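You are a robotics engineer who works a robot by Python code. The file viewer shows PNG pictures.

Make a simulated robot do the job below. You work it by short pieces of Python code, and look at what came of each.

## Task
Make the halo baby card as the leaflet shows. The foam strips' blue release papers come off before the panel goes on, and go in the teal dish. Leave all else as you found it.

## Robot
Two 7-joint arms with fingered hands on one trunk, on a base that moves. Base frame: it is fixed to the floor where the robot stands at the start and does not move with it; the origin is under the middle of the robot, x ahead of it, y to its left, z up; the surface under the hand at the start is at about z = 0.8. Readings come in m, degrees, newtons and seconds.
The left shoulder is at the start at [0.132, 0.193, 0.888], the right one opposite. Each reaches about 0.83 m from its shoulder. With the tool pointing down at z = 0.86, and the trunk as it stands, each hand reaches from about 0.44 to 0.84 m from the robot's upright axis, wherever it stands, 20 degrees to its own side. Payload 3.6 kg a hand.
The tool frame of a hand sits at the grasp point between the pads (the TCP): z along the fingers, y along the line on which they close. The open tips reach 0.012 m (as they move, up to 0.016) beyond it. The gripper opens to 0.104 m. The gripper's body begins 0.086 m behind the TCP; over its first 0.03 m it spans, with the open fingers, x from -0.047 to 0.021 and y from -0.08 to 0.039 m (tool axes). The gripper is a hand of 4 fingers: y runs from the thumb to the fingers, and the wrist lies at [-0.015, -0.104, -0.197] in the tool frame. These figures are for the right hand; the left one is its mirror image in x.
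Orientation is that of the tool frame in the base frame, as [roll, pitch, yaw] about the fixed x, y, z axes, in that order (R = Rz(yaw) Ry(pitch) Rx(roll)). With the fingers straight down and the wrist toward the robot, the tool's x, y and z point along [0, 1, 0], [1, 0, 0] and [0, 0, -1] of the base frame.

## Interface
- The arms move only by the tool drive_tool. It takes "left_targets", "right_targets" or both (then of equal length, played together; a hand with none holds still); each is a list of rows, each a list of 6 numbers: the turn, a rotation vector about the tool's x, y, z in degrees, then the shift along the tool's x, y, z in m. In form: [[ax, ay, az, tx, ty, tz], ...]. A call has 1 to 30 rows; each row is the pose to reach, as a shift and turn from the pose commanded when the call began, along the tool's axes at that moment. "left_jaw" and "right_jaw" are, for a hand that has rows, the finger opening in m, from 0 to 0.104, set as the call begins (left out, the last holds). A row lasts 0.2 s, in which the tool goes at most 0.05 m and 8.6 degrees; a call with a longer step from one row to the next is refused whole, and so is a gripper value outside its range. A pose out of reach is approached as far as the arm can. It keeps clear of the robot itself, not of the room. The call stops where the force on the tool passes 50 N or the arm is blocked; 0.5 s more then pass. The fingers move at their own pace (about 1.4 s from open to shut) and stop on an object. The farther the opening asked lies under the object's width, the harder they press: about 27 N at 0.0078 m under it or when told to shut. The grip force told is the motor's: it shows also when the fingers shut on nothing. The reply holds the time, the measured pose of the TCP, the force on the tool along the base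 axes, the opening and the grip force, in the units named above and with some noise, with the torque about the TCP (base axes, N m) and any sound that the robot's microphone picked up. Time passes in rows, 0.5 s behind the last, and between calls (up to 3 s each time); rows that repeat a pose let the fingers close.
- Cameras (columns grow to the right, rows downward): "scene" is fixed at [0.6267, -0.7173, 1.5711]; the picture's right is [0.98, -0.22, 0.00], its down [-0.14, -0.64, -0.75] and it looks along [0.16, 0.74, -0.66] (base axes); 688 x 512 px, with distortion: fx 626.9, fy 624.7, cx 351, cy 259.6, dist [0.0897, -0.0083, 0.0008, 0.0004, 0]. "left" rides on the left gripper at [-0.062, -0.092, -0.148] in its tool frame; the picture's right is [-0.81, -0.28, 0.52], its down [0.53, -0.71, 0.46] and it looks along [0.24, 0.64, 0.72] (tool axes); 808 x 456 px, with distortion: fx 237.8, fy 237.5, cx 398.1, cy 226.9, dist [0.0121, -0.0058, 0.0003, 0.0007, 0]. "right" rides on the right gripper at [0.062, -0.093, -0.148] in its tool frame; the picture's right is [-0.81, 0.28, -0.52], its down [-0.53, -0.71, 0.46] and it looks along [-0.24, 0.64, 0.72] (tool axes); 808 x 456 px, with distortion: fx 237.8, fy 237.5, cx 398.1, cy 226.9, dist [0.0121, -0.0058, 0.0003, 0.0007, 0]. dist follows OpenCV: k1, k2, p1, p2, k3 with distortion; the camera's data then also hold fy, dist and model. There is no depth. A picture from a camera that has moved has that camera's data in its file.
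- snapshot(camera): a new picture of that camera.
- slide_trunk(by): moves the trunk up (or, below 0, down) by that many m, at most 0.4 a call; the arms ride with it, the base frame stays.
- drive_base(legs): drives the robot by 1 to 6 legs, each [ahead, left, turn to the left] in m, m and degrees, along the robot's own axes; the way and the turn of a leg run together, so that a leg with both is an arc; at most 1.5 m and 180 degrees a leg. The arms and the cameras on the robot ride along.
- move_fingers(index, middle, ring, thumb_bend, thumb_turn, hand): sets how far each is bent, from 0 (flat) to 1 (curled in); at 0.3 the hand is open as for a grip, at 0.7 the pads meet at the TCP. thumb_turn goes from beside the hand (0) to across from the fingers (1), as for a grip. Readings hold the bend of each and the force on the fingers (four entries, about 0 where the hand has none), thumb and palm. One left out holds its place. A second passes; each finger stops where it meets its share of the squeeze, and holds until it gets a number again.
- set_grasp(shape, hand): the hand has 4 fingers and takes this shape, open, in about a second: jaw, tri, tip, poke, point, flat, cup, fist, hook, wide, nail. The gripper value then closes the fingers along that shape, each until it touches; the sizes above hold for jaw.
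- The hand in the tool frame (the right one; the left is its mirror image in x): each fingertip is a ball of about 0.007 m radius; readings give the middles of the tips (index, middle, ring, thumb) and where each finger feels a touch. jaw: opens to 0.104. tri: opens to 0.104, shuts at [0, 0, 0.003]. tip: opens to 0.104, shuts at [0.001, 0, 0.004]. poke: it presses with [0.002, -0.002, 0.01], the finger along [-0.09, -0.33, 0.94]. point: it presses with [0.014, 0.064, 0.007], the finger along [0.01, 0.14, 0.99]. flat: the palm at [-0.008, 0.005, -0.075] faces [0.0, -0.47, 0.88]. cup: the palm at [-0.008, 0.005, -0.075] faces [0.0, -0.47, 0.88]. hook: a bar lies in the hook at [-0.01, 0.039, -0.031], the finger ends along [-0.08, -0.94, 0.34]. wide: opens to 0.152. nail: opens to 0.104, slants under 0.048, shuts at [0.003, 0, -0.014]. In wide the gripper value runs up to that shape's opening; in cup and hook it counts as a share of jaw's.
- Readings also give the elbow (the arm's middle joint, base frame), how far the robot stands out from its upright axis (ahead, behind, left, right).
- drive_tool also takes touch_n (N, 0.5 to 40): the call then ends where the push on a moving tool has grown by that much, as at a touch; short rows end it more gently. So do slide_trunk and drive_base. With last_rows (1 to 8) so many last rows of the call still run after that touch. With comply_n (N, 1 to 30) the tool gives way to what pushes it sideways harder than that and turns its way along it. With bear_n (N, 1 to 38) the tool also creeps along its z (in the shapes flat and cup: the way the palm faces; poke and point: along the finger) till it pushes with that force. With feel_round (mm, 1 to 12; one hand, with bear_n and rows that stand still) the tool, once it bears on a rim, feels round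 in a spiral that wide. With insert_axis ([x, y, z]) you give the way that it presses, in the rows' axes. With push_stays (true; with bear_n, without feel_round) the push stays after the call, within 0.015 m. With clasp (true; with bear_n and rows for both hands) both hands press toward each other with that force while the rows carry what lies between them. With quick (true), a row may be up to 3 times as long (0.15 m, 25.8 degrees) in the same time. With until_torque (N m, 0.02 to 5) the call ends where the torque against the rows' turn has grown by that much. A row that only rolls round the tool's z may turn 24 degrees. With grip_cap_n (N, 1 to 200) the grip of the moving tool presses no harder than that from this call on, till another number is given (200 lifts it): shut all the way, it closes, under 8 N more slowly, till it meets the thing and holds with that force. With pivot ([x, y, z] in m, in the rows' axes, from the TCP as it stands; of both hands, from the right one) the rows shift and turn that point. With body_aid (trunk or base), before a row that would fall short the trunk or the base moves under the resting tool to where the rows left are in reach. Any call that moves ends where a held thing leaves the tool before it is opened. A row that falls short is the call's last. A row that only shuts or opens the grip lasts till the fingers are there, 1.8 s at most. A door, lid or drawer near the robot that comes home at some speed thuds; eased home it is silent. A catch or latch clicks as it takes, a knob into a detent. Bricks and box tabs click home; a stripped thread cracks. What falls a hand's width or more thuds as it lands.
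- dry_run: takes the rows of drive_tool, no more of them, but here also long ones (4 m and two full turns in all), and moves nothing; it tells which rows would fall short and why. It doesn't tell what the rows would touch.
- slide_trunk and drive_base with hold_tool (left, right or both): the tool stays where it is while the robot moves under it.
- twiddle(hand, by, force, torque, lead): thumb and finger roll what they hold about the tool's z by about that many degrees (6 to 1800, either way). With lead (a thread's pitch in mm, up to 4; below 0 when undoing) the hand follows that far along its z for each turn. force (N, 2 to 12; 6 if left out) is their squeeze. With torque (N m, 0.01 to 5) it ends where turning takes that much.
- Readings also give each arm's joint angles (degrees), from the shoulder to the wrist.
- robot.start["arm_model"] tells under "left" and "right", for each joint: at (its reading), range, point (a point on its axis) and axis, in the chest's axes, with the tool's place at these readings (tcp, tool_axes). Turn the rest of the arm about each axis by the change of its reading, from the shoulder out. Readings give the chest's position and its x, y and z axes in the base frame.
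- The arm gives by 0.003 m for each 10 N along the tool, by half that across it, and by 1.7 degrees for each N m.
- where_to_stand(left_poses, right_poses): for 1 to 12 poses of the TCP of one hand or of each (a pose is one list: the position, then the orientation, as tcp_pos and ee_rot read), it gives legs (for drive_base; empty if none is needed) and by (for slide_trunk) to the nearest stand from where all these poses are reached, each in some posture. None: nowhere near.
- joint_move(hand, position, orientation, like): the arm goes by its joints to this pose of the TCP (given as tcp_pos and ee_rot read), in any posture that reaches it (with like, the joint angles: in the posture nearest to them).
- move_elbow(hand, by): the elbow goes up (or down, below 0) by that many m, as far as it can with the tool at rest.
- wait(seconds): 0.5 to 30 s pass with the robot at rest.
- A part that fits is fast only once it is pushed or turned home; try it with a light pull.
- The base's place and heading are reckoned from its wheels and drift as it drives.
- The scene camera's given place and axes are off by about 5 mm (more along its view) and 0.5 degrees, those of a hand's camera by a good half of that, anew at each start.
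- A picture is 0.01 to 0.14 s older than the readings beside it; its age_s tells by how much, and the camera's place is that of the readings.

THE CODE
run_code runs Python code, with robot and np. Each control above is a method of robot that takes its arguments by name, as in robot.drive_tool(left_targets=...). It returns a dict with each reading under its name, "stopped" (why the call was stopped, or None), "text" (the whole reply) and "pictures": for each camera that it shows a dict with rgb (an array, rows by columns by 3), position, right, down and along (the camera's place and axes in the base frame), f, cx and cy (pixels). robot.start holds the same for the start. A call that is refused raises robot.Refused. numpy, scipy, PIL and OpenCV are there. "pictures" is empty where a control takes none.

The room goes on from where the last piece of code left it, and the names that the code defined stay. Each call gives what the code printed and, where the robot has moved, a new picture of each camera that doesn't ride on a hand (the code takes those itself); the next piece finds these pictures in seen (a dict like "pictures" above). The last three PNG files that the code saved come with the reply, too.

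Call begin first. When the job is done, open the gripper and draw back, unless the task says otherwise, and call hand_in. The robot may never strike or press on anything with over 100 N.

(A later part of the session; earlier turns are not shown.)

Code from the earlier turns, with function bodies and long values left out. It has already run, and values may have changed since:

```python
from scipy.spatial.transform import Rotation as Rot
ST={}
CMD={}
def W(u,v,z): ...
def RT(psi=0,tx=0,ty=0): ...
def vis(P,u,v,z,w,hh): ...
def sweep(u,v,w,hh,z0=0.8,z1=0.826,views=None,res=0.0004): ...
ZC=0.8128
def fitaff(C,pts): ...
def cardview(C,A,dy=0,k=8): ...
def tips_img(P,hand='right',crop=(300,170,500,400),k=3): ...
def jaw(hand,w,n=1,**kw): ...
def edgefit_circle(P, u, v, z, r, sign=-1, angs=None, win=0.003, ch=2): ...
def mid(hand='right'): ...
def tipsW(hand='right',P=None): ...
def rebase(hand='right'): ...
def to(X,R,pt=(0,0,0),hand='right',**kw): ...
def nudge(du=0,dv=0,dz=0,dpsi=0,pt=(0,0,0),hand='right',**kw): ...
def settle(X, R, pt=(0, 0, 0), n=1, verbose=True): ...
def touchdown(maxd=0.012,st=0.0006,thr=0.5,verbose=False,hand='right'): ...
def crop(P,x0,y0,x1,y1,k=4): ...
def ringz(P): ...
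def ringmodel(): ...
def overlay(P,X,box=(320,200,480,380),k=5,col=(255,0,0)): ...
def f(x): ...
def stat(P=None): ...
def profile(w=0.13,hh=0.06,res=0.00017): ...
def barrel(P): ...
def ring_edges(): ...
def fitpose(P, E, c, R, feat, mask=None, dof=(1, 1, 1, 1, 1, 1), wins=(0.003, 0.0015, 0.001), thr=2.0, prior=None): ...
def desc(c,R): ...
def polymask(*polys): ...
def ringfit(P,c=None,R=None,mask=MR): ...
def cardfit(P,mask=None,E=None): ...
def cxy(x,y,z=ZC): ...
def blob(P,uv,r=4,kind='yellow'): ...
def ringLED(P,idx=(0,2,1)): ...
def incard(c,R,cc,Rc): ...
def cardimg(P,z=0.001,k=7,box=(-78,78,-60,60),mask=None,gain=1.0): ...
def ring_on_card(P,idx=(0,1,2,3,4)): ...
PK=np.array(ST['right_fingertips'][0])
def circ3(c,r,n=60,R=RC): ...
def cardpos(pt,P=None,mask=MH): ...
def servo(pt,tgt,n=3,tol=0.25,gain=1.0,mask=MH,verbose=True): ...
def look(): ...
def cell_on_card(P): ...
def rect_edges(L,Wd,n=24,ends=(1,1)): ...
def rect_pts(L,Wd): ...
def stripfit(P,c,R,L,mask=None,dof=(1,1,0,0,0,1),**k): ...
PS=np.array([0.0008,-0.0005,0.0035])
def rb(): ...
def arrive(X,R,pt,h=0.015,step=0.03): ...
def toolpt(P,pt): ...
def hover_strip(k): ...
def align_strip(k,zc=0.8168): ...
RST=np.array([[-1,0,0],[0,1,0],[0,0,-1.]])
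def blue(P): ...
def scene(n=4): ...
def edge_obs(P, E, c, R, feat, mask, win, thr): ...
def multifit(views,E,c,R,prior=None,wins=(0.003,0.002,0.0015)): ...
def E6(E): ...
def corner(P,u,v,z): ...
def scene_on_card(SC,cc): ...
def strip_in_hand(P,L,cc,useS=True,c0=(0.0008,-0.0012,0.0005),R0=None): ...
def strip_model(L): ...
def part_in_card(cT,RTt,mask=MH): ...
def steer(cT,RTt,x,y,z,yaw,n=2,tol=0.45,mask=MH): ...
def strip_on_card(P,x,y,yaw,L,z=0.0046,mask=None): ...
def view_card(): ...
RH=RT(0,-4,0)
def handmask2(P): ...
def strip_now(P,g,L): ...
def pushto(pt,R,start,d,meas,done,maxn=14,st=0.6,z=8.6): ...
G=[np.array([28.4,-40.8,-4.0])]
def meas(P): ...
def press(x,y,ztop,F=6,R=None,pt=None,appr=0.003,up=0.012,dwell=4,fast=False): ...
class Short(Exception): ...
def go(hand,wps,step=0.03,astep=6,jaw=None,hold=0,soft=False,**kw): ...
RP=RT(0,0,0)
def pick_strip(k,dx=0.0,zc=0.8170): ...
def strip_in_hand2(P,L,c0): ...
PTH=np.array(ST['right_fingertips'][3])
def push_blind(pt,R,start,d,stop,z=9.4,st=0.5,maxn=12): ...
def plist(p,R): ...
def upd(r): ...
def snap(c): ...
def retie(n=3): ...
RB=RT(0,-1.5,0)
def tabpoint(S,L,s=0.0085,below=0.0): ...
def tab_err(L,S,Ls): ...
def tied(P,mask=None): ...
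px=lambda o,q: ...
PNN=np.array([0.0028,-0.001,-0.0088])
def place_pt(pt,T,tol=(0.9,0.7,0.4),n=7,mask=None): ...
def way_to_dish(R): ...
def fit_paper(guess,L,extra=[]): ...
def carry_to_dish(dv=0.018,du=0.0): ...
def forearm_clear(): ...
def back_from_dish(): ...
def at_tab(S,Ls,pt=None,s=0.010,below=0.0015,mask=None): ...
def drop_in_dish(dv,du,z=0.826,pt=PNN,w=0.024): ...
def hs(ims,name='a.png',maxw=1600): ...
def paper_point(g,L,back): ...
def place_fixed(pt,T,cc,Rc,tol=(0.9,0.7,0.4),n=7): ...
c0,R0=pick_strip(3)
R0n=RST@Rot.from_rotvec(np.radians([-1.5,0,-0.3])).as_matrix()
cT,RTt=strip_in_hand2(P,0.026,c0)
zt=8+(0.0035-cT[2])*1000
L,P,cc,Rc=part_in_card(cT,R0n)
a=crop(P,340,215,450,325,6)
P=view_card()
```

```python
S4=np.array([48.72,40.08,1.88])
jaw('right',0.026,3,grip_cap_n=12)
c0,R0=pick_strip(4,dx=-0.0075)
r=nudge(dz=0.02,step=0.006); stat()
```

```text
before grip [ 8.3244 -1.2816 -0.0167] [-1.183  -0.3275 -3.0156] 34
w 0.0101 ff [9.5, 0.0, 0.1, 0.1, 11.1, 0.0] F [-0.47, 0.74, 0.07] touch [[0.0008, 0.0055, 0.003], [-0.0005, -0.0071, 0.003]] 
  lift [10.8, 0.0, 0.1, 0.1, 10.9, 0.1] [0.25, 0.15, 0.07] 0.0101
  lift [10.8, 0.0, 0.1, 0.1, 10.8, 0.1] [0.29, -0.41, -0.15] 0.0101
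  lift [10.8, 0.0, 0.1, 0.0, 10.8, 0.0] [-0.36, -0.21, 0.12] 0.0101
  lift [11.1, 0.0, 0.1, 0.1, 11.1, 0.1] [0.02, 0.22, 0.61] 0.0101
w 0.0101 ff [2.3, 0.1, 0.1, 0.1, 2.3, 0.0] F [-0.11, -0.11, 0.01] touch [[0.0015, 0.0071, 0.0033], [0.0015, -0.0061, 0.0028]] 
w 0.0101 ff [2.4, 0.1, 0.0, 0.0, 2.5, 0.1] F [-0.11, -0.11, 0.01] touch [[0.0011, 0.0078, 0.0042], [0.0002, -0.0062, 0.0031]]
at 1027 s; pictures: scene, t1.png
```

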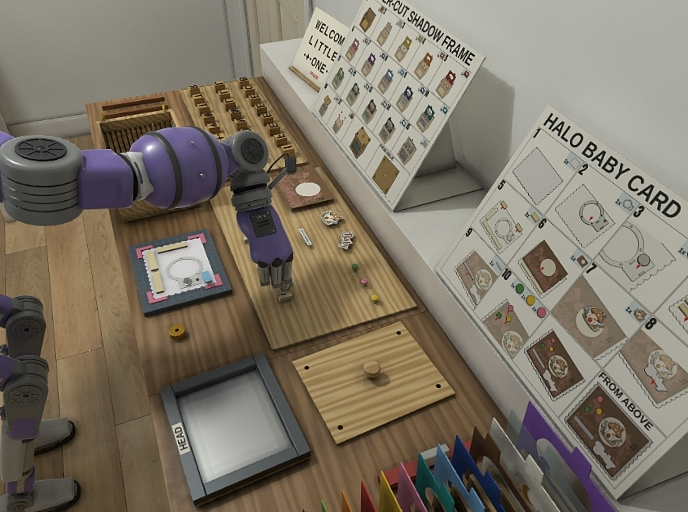

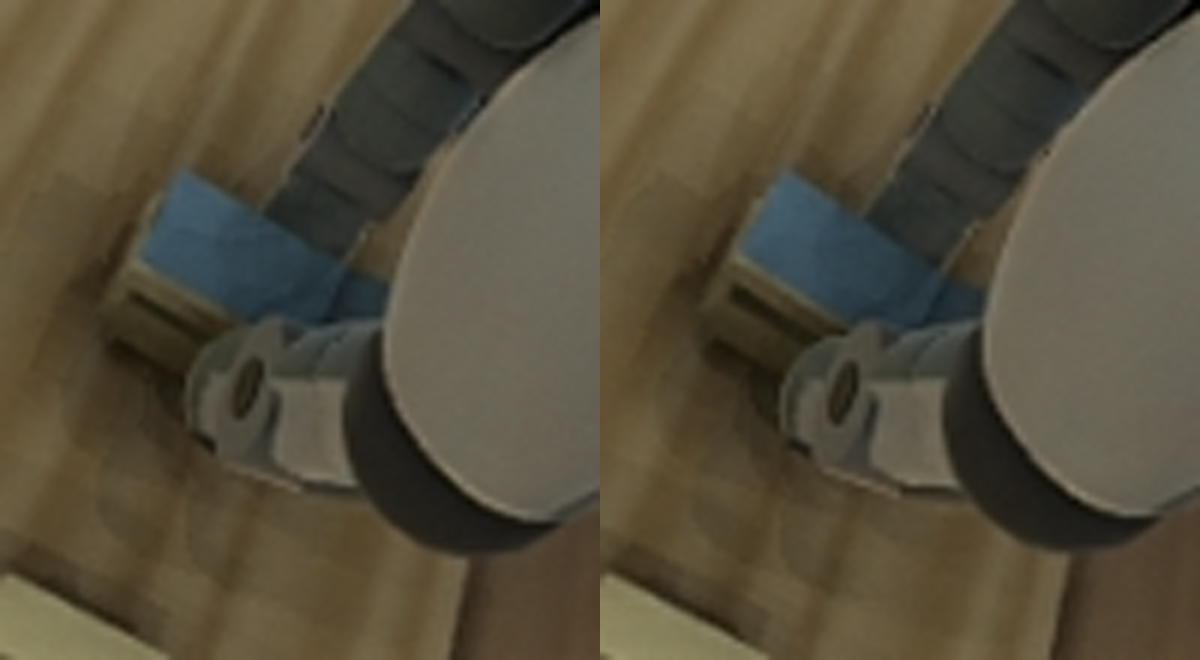

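```python
to(W(0.62,0.02,0.865),RT(-45,-1.5,0),PS,step=0.02,astep=5); to(cxy(-38.5,40.2,0.845),RB,PS,step=0.02,astep=5); stat()
arrive(cxy(-38.5,40.2,ZC+0.011),RB,PS,h=0.012); P=look(); stat()
cT,RTt=strip_in_hand2(P,0.026,c0+np.array([0,0,0.0005]))
zt=8+(0.0035-cT[2])*1000
L,P,cc,Rc=steer(cT,R0n,-46,40.6,zt+1.0,0,n=3,tol=0.6); stat(); hs([crop(P,340,215,450,325,6)])
```

```text
w 0.01 ff [2.4, 0.1, 0.0, 0.1, 2.4, 0.0] F [-0.11, -0.11, 0.01] touch [[0.0007, 0.0069, 0.0037], [0.0005, -0.0058, 0.0034]] 
w 0.01 ff [2.2, 0.0, 0.0, 0.0, 2.4, 0.1] F [-0.11, -0.11, 0.01] touch [[-0.0003, 0.0072, 0.0037], [-0.0007, -0.0058, 0.0031]] 
in hand [7.6336 1.5646 0.6791] [-1.4293 -0.0045  0.9501] [20] 0.09 touch y 0.7000000000000001
  at [-45.24  43.62  19.72  -0.36  -0.41  -0.45] [2.2, 0.0, 0.0, 0.0, 2.4, 0.1]
  at [-46.41  40.15  10.67  -0.28  -0.43   0.07] [2.4, 0.0, 0.1, 0.0, 2.5, 0.0]
  at [-46.1   41.18  11.91  -0.29  -0.36   0.06] [2.4, 0.0, 0.0, 0.0, 2.4, 0.1]
w 0.01 ff [2.4, 0.0, 0.0, 0.0, 2.4, 0.1] F [-0.42, 0.12, 0.1] touch [[-0.0007, 0.0079, 0.0037], [-0.0002, -0.0066, 0.0044]]
at 1034 s; pictures: scene, t0.png, a.png
```

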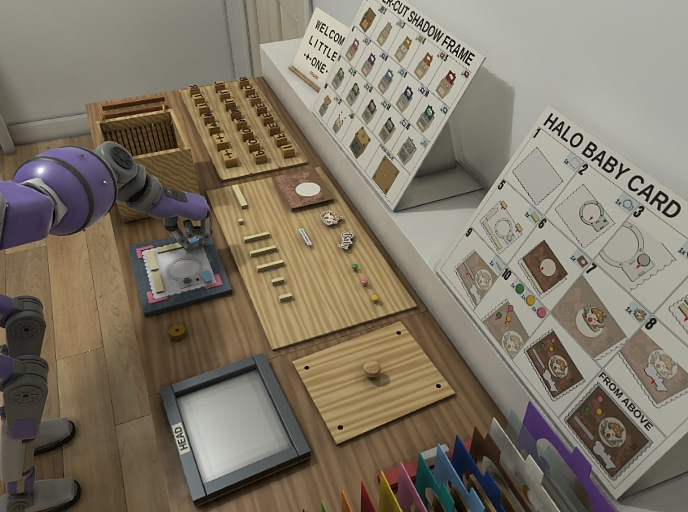

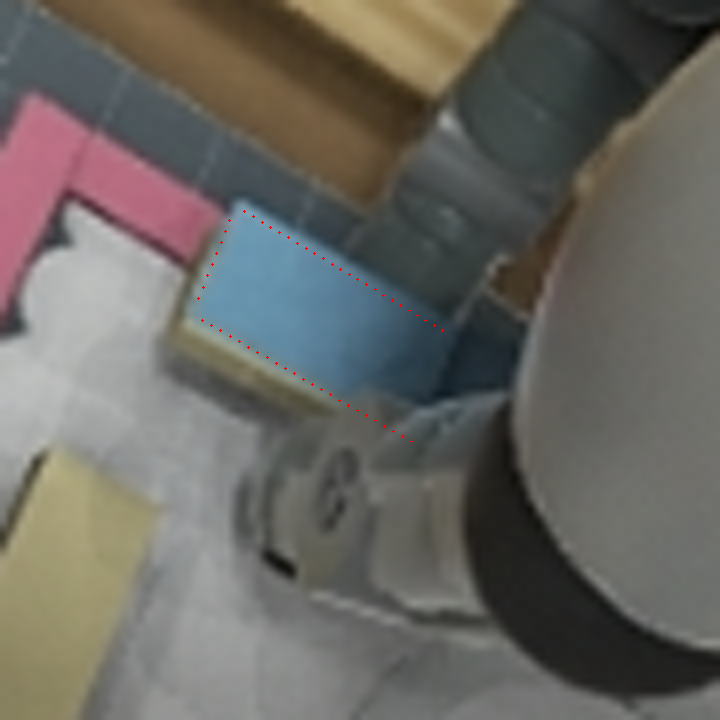

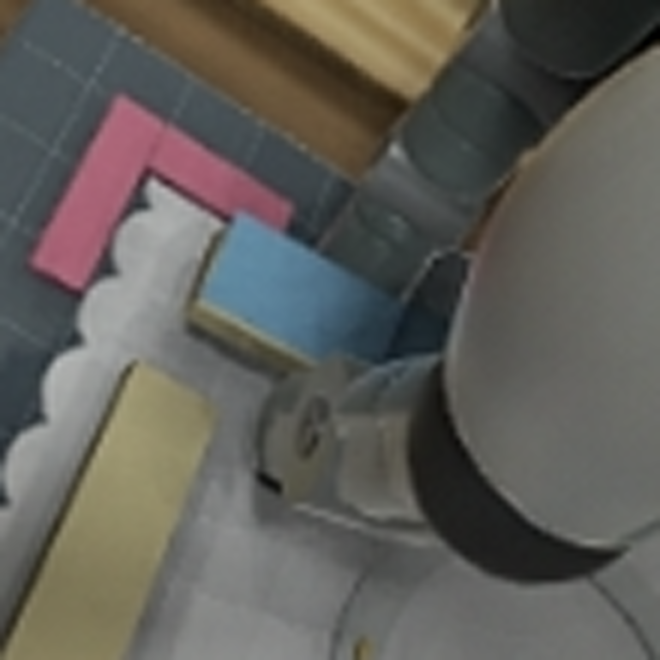

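```python
nudge(du=0.0005,dz=-0.0003,hold=2)
jaw('right',0.020,5); stat(); P=look(); a=crop(P,340,215,450,325,6)
nudge(dz=0.025,step=0.007)
P=view_card(); 
try: print(strip_on_card(P,-46,40.2,0,0.026))
except Exception as ex: print(ex)
hs([a,cardimg(P,z=0.0045,k=5.5)])
```

```text
w 0.0198 ff [0.0, 0.1, 0.0, 0.0, 0.1, 0.0] F [-0.06, 0.04, -0.04] touch None 
(array([-47.38,  39.68,  -3.6 ]), 56, 0.11)
at 1040 s; pictures: scene, a.png
```

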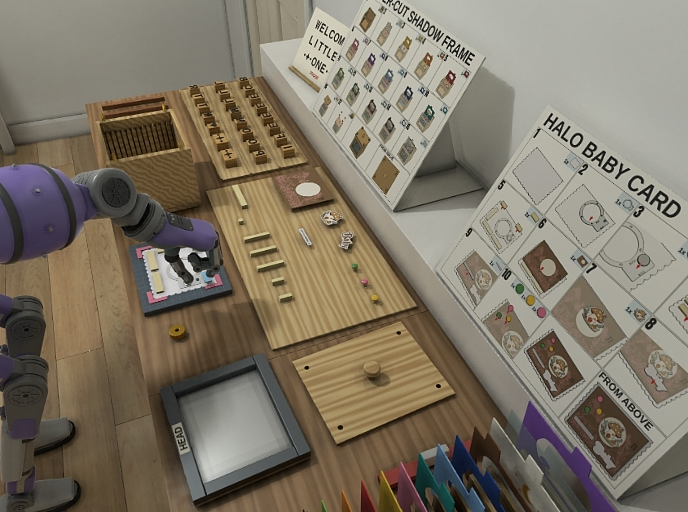

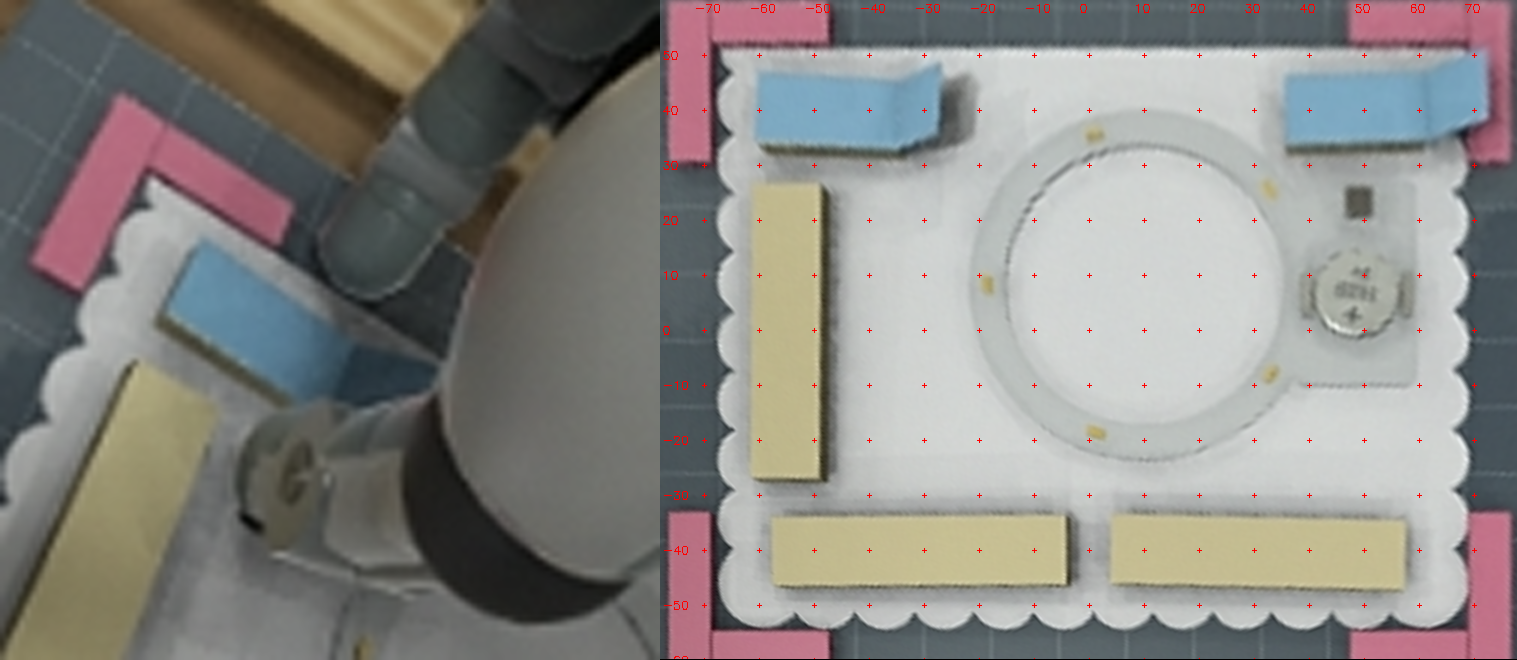

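```python
def meas26(P):
    g,n,cc,Rc=strip_now(P,G[0],0.026); G[0]=g; return g,cc,Rc
G[0]=np.array([-47.38,39.68,-3.6]); jaw('right',0.05,4)
y0=[None]
def done(g):
    if y0[0] is None: y0[0]=g.copy()
    return g[2]-y0[0][2]>2.2 or g[1]-y0[0][1]>0.6
pushto(PTH,RH,(-38.5,24.3),(0,1),meas26,done,st=0.5)
P=view_card(); g,n,e=strip_on_card(P,*G[0],0.026); print(g,n,e); hs([cardimg(P,z=0.0045,k=5)])
```

```text
tip [-39.2  24.2  10. ] part [-48.    39.64  -3.95] 0.1
  tip [-38.7  25.3   9.8] part [-47.92  39.61  -4.71] 0.1
  tip [-39.2  26.6  10. ] part [-47.97  39.55  -4.06] 0.1
  tip [-39.3  26.6   9.1] part [-47.97  39.58  -3.92] 0.1
  tip [-39.3  26.6   9.2] part [-47.95  39.61  -3.98] 0.0
  tip [-38.9  27.7   8.9] part [-48.    39.7   -3.91] 0.1
  tip [-39.7  28.    9.1] part [-48.07  39.81  -3.96] 0.1
  tip [-39.4  29.    9. ] part [-48.02  40.63  -2.16] 0.1
[-47.43  40.81  -1.1 ] 56 0.18
at 1053 s; pictures: scene, a.png
```

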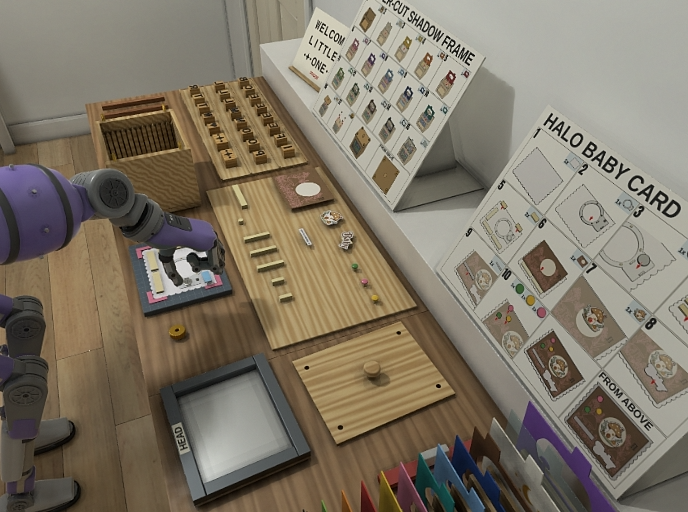

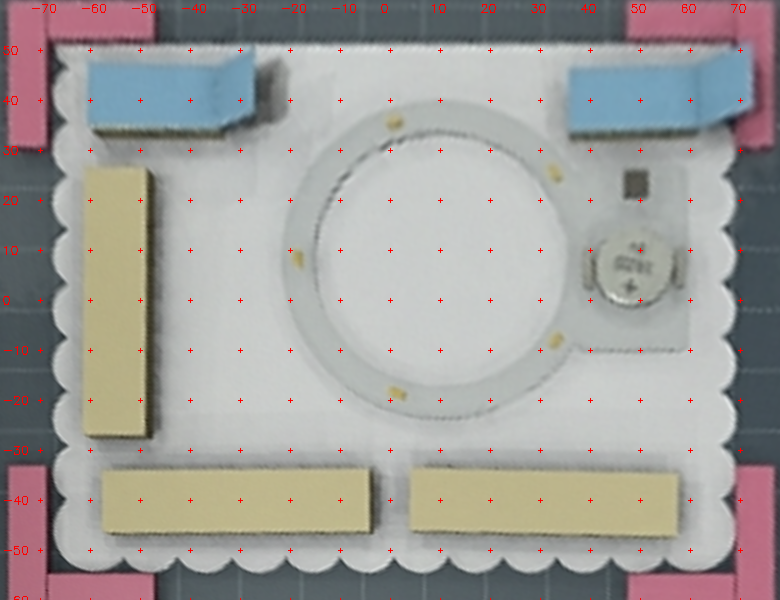

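```python
push_blind(PTH,RH,(-68.3,41.0),(1,0),-64.4,z=9.5)
P=view_card(); g,n,e=strip_on_card(P,-46.5,40.8,-1,0.026); print(g,n,e); hs([cardimg(P,z=0.0045,k=5)])
```

```text
tip [-68.7  40.9  10. ] 0.3 120
  tip [-67.7  40.6   9.7] 0.1 120
  tip [-66.4  41.1   9.7] 0.0 118
  tip [-65.6  40.7   9.1] 0.1 120
  tip [-64.6  40.2  10.2] 0.1 119
[-45.2   40.8   -0.09] 56 0.19
at 1063 s; pictures: scene, a.png
```

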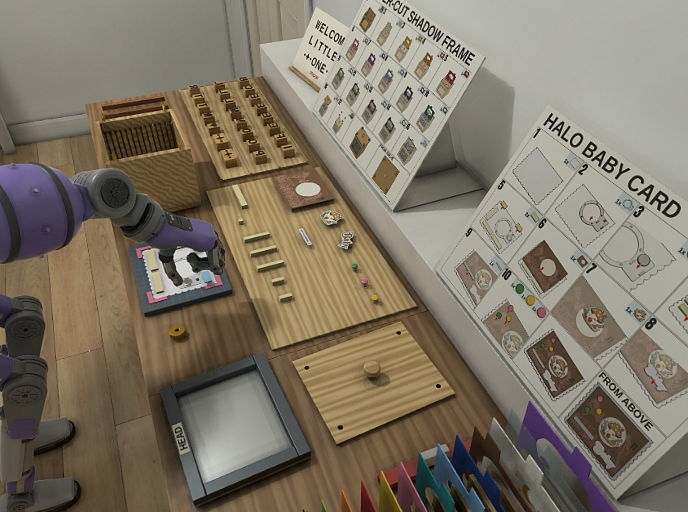

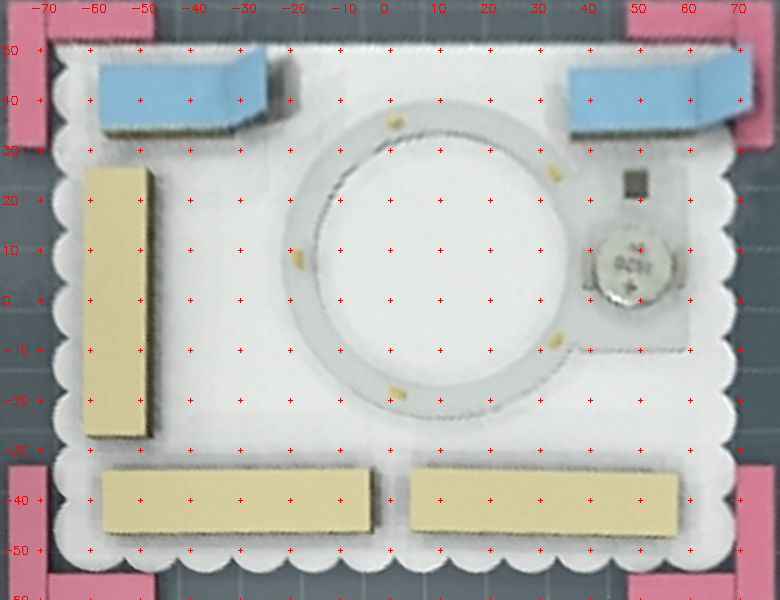

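```python
S5=g
upd(robot.set_grasp(shape='poke',hand='right')); CMD.clear(); rb()
press(-44.5,42.0,ZC+0.0046,F=6); nudge(dz=0.012)
to(cxy(48,42,0.85),RP,PK); press(49.5,41.5,ZC+0.0046,F=6); nudge(dz=0.015)
P=view_card(); S5=strip_on_card(P,*S5,0.026)[0]; S4=strip_on_card(P,*S4,0.026)[0]; print(S4,S5); hs([cardimg(P,z=0.0045,k=5)])
```

```text
press (-44.5, 42.0) ff [6.5, 0.0, 0.0, 0.0, 0.0, 0.0] F [0.19, 0.34, 6.28] touch [array([-46.7,  40.8, 817.6])]
press (49.5, 41.5) ff [7.6, 0.0, 0.0, 0.0, 0.0, 0.0] F [-1.19, -0.44, 7.5] touch [array([ 48.3,  41.9, 816.6])]
[48.67 40.22  1.37] [-45.15  40.9   -0.07]
at 1084 s; pictures: scene, a.png
```

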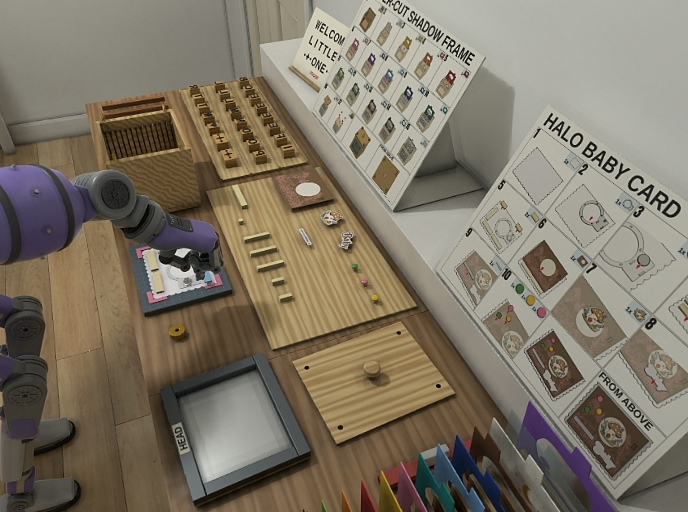

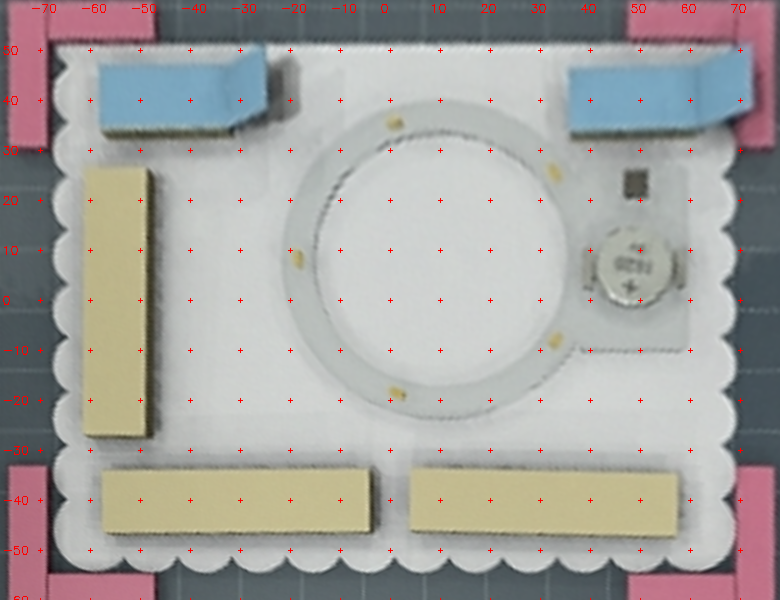

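```python
upd(robot.set_grasp(shape='tip',hand='right')); CMD.clear(); jaw('right',0.018,3,grip_cap_n=1.5); rb()
Rp=RT(S4[2],-1.5,0)
T=tabpoint(S4,0.026,0.0098,0.0003); print(T)
arrive(cxy(T[0],T[1],ZC+T[2]/1000),Rp,PS,h=0.014)
P=at_tab(S4,0.026,s=0.0098,below=0.0003,mask=handmask2(look())); stat()
a=crop(P,340,215,450,325,6)
r=jaw('right',0.004,9,grip_cap_n=1.5); stat(); P=look(); hs([a,crop(P,340,215,450,325,6)]); print(ST['right_fingertips'])
```

```text
[69.5712 40.7199 10.3971]
  at [70.2 40.6 10.6] tab [10.4 -0.5 -0.1] 0.1 tries 4
w 0.018 ff [0.1, 0.0, 0.0, 0.1, 0.1, 0.0] F [-0.21, 0.22, -0.37] touch None 
w 0.0102 ff [1.1, 0.0, 0.0, 0.1, 1.0, 0.0] F [-0.01, 0.08, 0.32] touch [[0.0, 0.006, 0.0051], [-0.0005, -0.0055, 0.0034]] 
[[0.0014, 0.0126, 0.0038], [-0.0087, -0.0043, -0.0496], [-0.0243, -0.0063, -0.0568], [-0.0002, -0.013, 0.0024]]
at 1094 s; pictures: scene, a.png
```

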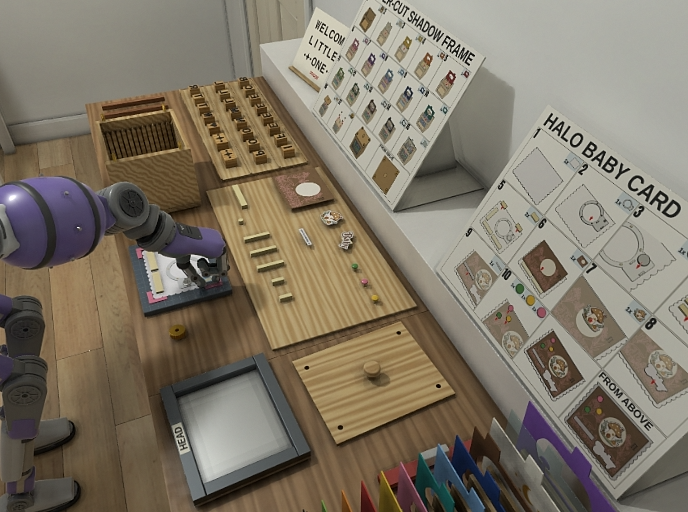

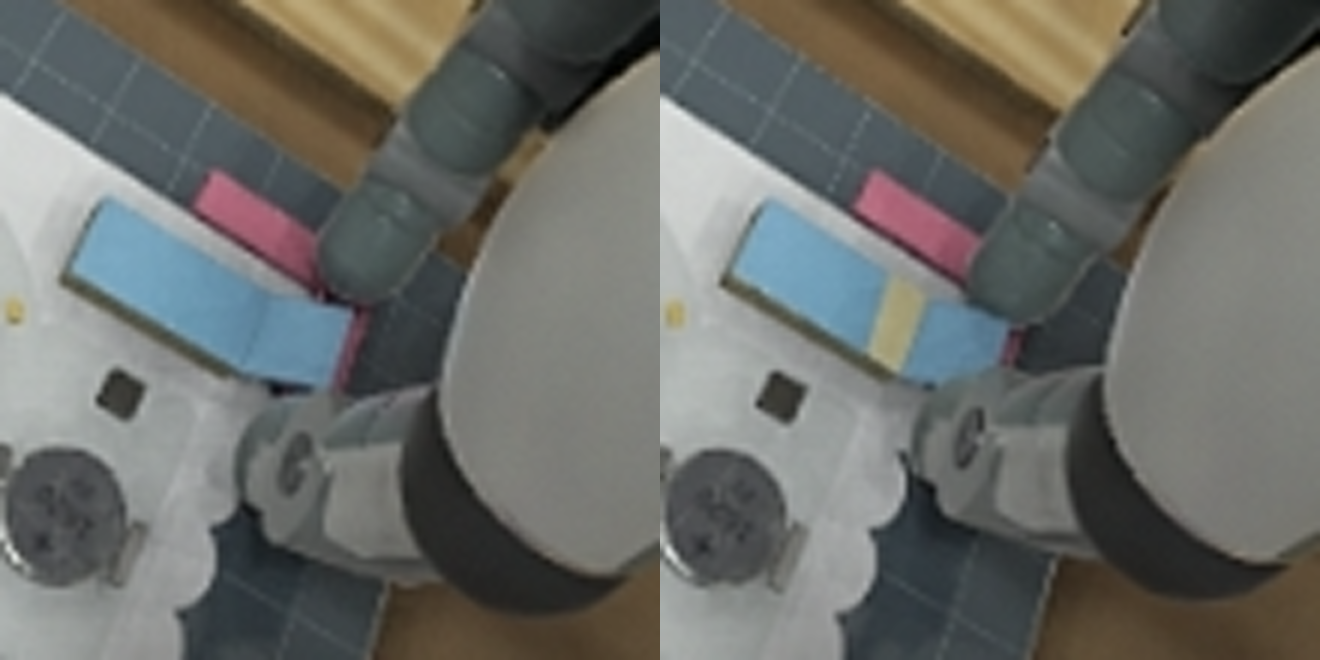

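```python
jaw('right',0.018,4); mk=handmask2(look()); P=look(); a=crop(P,340,215,450,325,5)
P=at_tab(S4,0.026,s=0.0094,below=0.0011,mask=mk); stat(); b=crop(P,340,215,450,325,5)
r=jaw('right',0.004,9,grip_cap_n=1.5); stat(); P=look(); hs([a,b,crop(P,340,215,450,325,5)]); print(ST['right_fingertips'])
```

```text
at [70.1 40.8  9.6] tab [ 9.7 -1.2  0.1] 0.1 tries 2
w 0.0211 ff [0.0, 0.0, 0.1, 0.0, 0.0, 0.0] F [-0.08, 0.23, 0.32] touch None 
w 0.011 ff [1.7, 0.0, 0.0, 0.0, 1.7, 0.0] F [0.0, -0.01, 0.06] touch [[0.0009, 0.0071, 0.0043], [0.0002, -0.0066, 0.0034]] 
[[0.0006, 0.0125, 0.0044], [-0.0085, -0.0025, -0.0506], [-0.0245, -0.0069, -0.0578], [0.0, -0.0117, 0.0037]]
at 1100 s; pictures: scene, a.png
```

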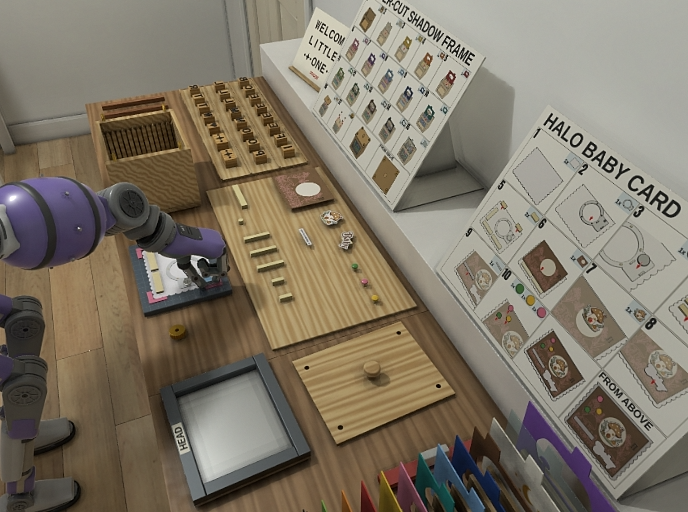

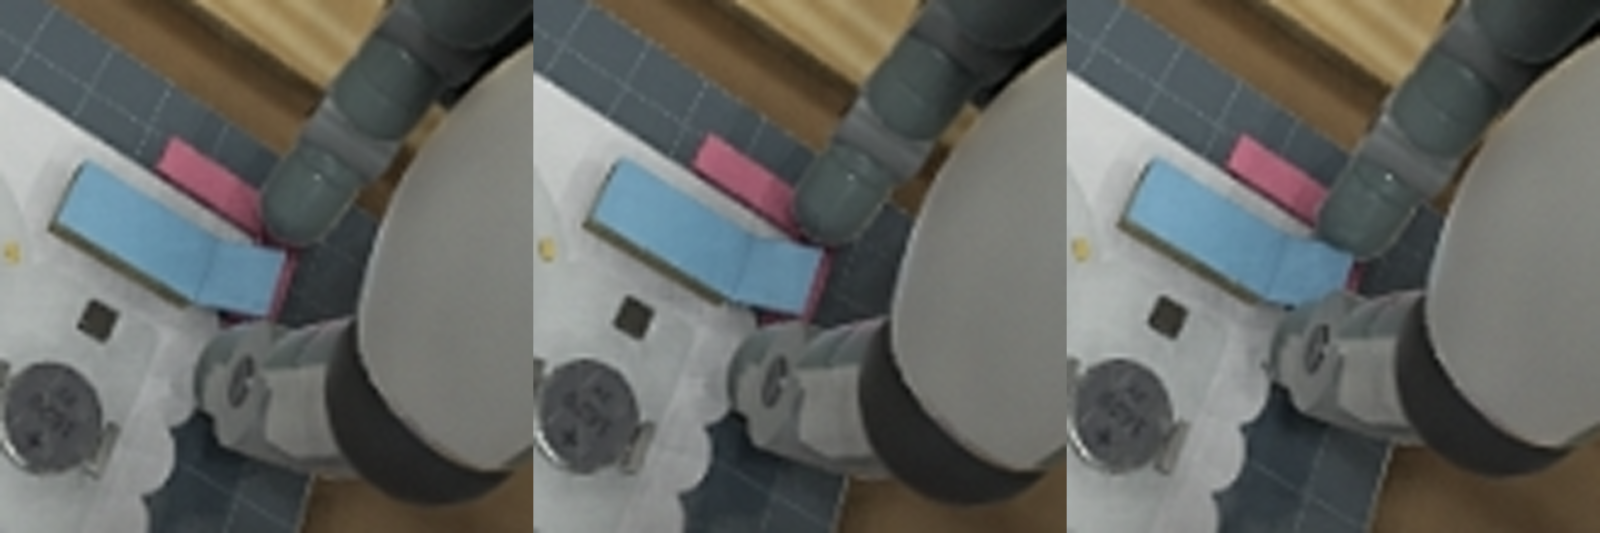

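```python
ims=[]
for i in range(6):
    r=nudge(dz=0.0010,dv=0.0003,hold=2); stat(); P=look(); ims.append(crop(P,345,225,435,305,3))
    if r['stopped'] or max(ST['right_finger forces'])<0.4: break
hs(ims)
```

```text
w 0.01 ff [1.0, 0.0, 0.0, 0.1, 0.8, 0.1] F [-0.11, 0.9, 0.54] touch [[-0.001, 0.0071, 0.0068], [-0.0027, -0.005, 0.0062]] 
w 0.0075 ff [1.1, 0.0, 0.1, 0.0, 1.1, 0.0] F [-0.52, 0.87, 1.18] touch [[-0.0019, 0.0067, 0.0082], [-0.002, -0.0058, 0.0069]] 
w 0.0089 ff [0.5, 0.0, 0.0, 0.0, 0.5, 0.1] F [-0.82, 0.59, 1.09] touch [[-0.001, 0.006, 0.0082], [-0.0024, -0.005, 0.0085]] 
w 0.0089 ff [0.4, 0.0, 0.0, 0.0, 0.6, 0.0] F [0.34, 0.52, 0.84] touch [[-0.0021, 0.0065, 0.0078], [-0.002, -0.0049, 0.0082]] 
w 0.0089 ff [0.3, 0.1, 0.1, 0.0, 0.2, 0.1] F [0.07, 0.44, -0.1] touch [[-0.0021, 0.0065, 0.0078], [-0.002, -0.0049, 0.0082]]
at 1104 s; pictures: scene, a.png
```

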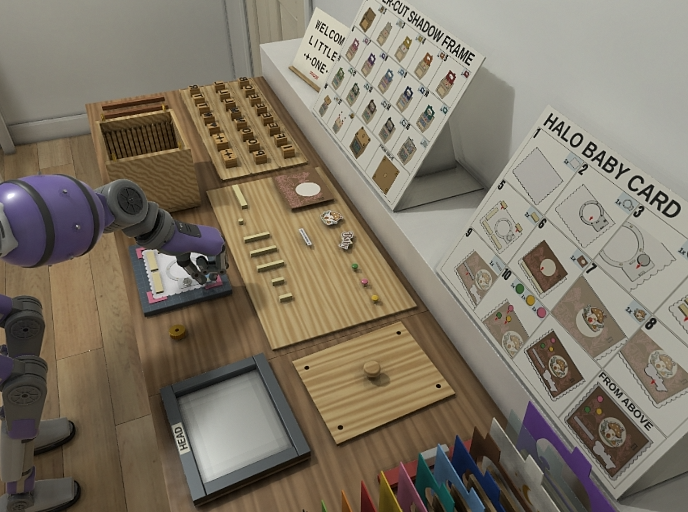

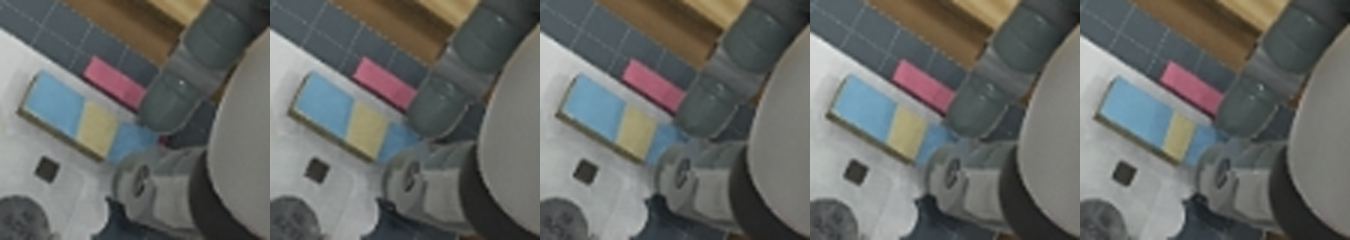

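```python
jaw('right',0.018,4); mk=handmask2(look())
P=at_tab(S4,0.026,s=0.0104,below=0.0019,mask=mk); stat(); b=crop(P,320,195,450,325,5)
r=jaw('right',0.005,8,grip_cap_n=2.5); stat(); P=look(); hs([b,crop(P,320,195,450,325,5)]); print(ST['right_fingertips'])
```

```text
at [71.5 41.3  9.6] tab [10.9 -2.1  0.5] 0.1 tries 2
w 0.0157 ff [0.1, 0.0, 0.0, 0.0, 0.0, 0.0] F [-0.15, 0.47, -0.44] touch None 
w 0.0072 ff [2.7, 0.1, 0.0, 0.1, 0.2, 0.0] F [1.02, -0.79, 0.03] touch [[0.003, 0.0096, 0.0107]] 
[[0.0013, 0.0082, 0.0042], [-0.0071, -0.003, -0.0517], [-0.0252, -0.0058, -0.0602], [-0.0003, -0.0083, 0.0015]]
at 1109 s; pictures: scene, a.png
```

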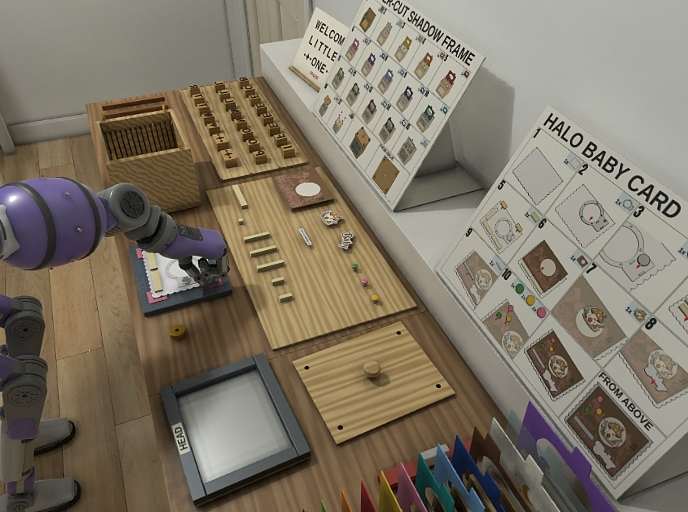

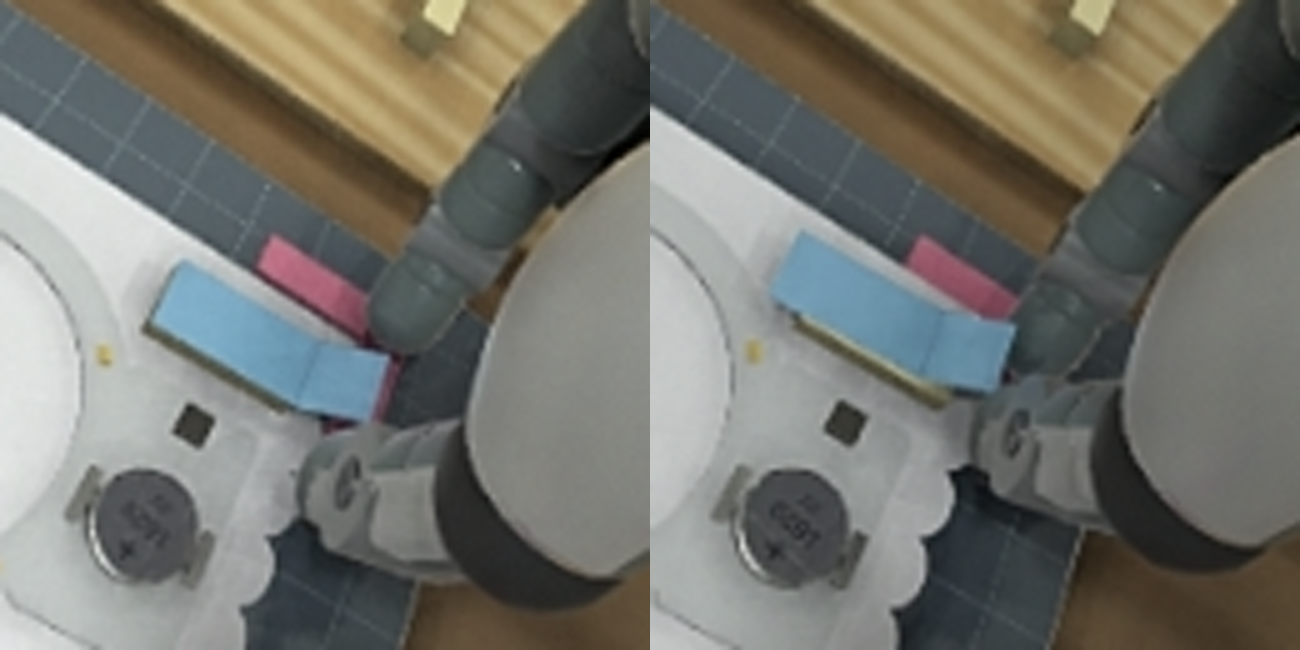

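```python
nudge(dz=0.001,dv=-0.002); jaw('right',0.018,3); nudge(dz=0.025,step=0.008)
Rp=RT(S5[2],-1.5,0); T=tabpoint(S5,0.026,0.0104,0.0016); print(T)
to(cxy(T[0],T[1],0.85),Rp,PS); arrive(cxy(T[0],T[1],ZC+T[2]/1000),Rp,PS,h=0.014); mk=handmask2(look())
P=at_tab(S5,0.026,s=0.0104,below=0.0016,mask=mk); stat(); b=crop(P,320,195,450,325,5)
r=jaw('right',0.005,8,grip_cap_n=2.5); stat(); P=look(); hs([b,crop(P,320,195,450,325,5)]); print(ST['right_fingertips'])
```

```text
[-22.9696  40.8729   9.7421]
  at [-23.8  40.8  11.3] tab [10.7  0.1 -0.1] 0.1 tries 8
w 0.0148 ff [0.0, 0.0, 0.0, 0.1, 0.0, 0.1] F [0.02, -0.21, 0.14] touch None 
!! stopped: stopped in row 4 (right hand): the held thing left the tool; the commanded pose is now the measured one err 0.0020 0.4
w 0.0016 ff [0.1, 0.1, 0.0, 0.0, 0.0, 0.1] F [0.02, -0.08, 0.43] touch None 
[[0.0004, 0.0091, 0.0052], [-0.0081, -0.0041, -0.0468], [-0.0252, -0.0078, -0.0549], [-0.0002, -0.0094, 0.0041]]
at 1123 s; pictures: scene, a.png
```

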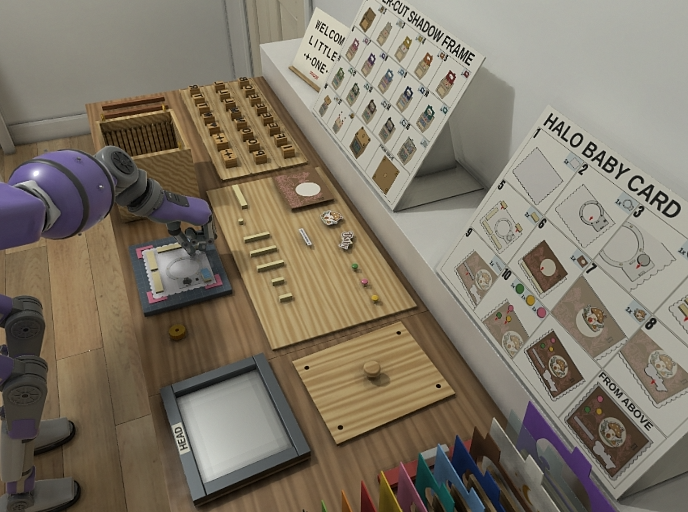

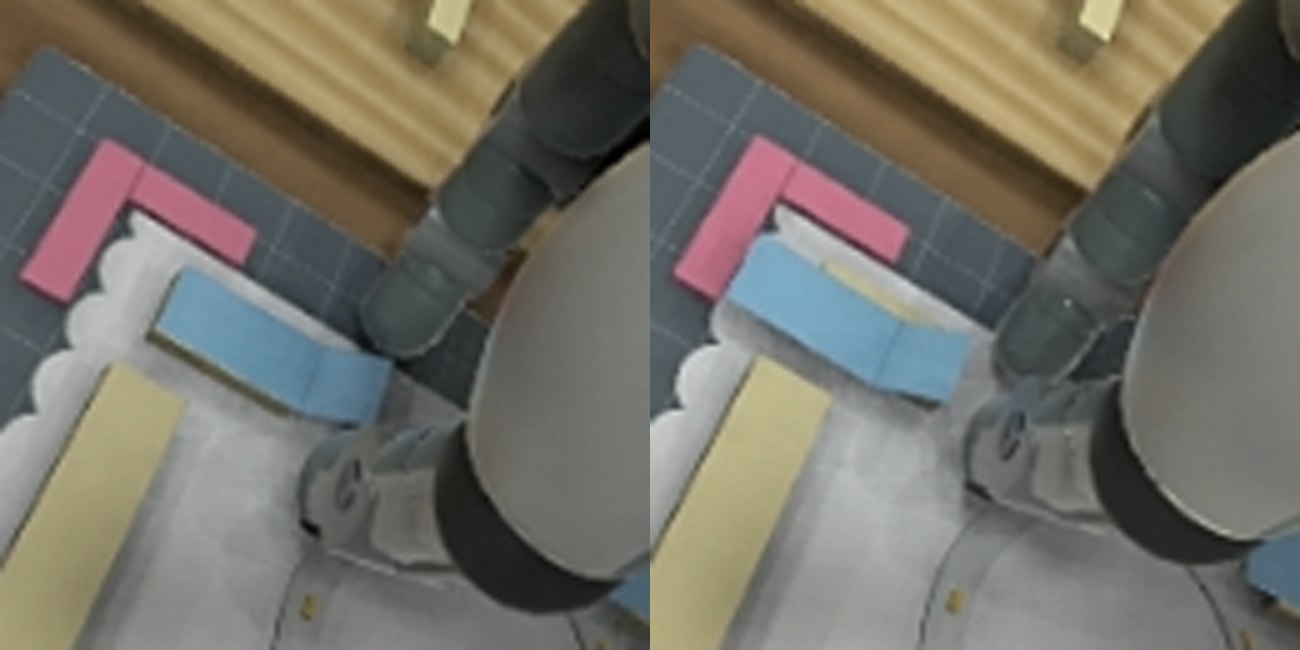

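```python
nudge(dz=0.001,dv=-0.003); nudge(dz=0.025,step=0.008); jaw('right',0.03,3)
P=view_card(); cc0,Rc0,n,e=cardfit(P)
g5=strip_on_card(P,-55,38.5,3,0.026); g4=strip_on_card(P,43.5,42,2,0.026); print(g5,g4); g5=g5[0]; g4=g4[0]
hs([cardimg(P,z=0.0046,k=9,box=(-85,80,10,62))])
upd(robot.set_grasp(shape='nail',hand='right')); CMD.clear(); jaw('right',0.018,4,grip_cap_n=1.5); rb()
```

```text
(array([-56.26,  37.4 ,  -2.24]), 56, 0.11) (array([41.59, 41.45,  4.33]), 56, 0.2)
at 1131 s; pictures: scene, a.png
```

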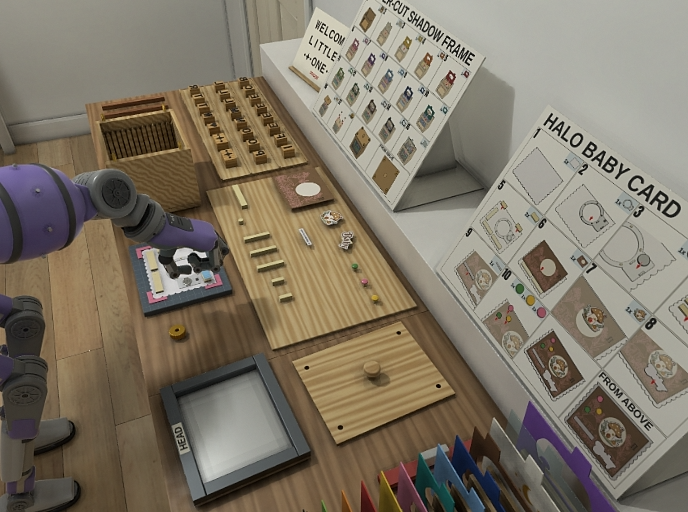

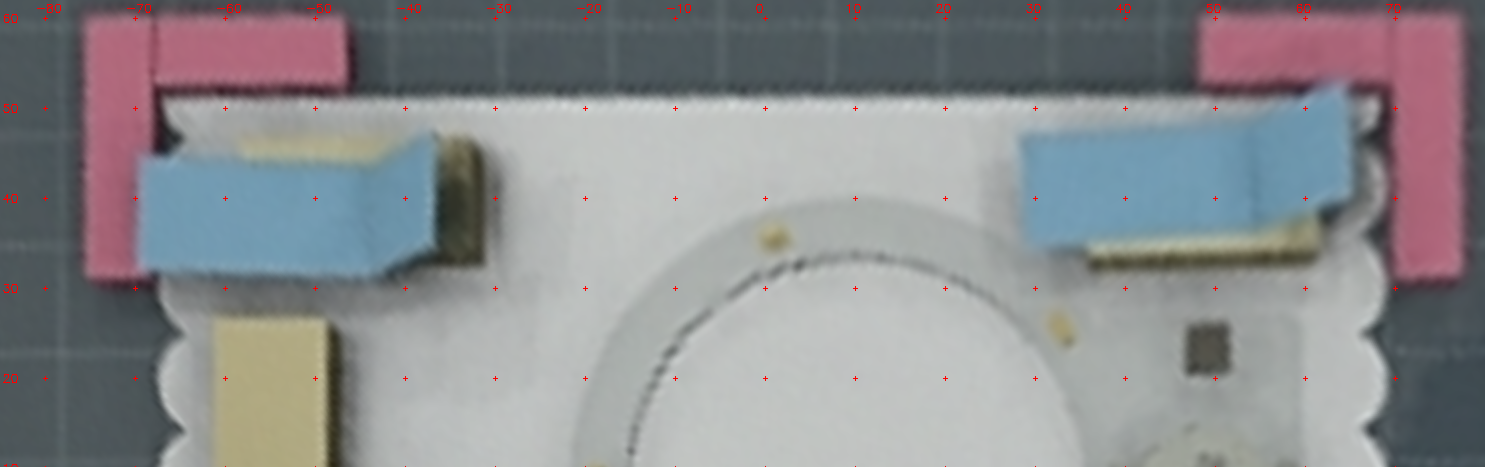

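```python
def push_paper(g,L,dist):
    y=np.radians(g[2]); d=np.array([np.cos(y),np.sin(y)]); Rp=RT(g[2],-2.2,0); r0=L*500+9.7
    s0=np.array(g[:2])+d*(r0+10.5)
    to(cxy(*s0,0.845),Rp,PNN); arrive(cxy(*s0,ZC+0.0078),Rp,PNN,h=0.014); mk=handmask2(look())
    P=place_pt(PNN,(*s0,7.8),n=4,mask=mk); ims=[crop(P,320,200,450,330,3)]
    end=np.array(g[:2])+d*(r0+7.7-dist)
    for i in range(6):
        L_,P=cardpos(PNN,mask=mk); rem=(L_[:2]-end)@d; lat=(L_[:2]-end)@[-d[1],d[0]]; print(L_.round(1),round(rem,1),max(ST['right_finger forces']))
        if rem<0.6: break
        m=-d*min(rem*0.8,4.0)-np.array([-d[1],d[0]])*lat*0.5
        nudge(du=m[1]/1000,dv=-m[0]/1000,dz=float(np.clip(7.8-L_[2],-0.5,0.5))*0.0005,step=0.001,hold=2)
    ims.append(crop(P,320,200,450,330,3)); nudge(dv=-0.003); nudge(dz=0.022,step=0.008); return ims
jaw('right',0.001,6,grip_cap_n=1.5)
ims=push_paper(g4,0.026,7.5)+push_paper(g5,0.026,4.3); hs(ims,'b.png')
jaw('right',0.018,4)
P=view_card(); cc0,Rc0,n,e=cardfit(P)
g5=strip_on_card(P,g5[0]-4.5,g5[1],g5[2],0.026); g4=strip_on_card(P,g4[0]-7.5,g4[1]-0.5,g4[2],0.026); print(g5,g4); g5=g5[0]; g4=g4[0]
hs([cardimg(P,z=0.0046,k=9,box=(-85,80,10,62))])
```

```text
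at [75.  44.   7.4] ff 0.1 tries 1
[75.  44.   7.4] 10.6 0.1
[71.6 43.4  8.3] 7.2 0.1
[67.1 43.7  8. ] 2.7 0.1
[64.7 43.5  8.2] 0.3 0.1
  at [-23.1  36.3   8.4] ff 0.1 tries 3
[-23.1  36.3   8.4] 7.0 0.1
[-26.   35.7   7.3] 4.2 0.1
[-29.4  36.9   8.4] 0.8 0.1
[-30.6  36.5   8.2] -0.5 0.1
(array([-60.34,  36.87,   1.86]), 56, 0.1) (array([34.61, 39.71, 10.63]), 56, 0.17)
at 1156 s; pictures: scene, b.png, a.png
```

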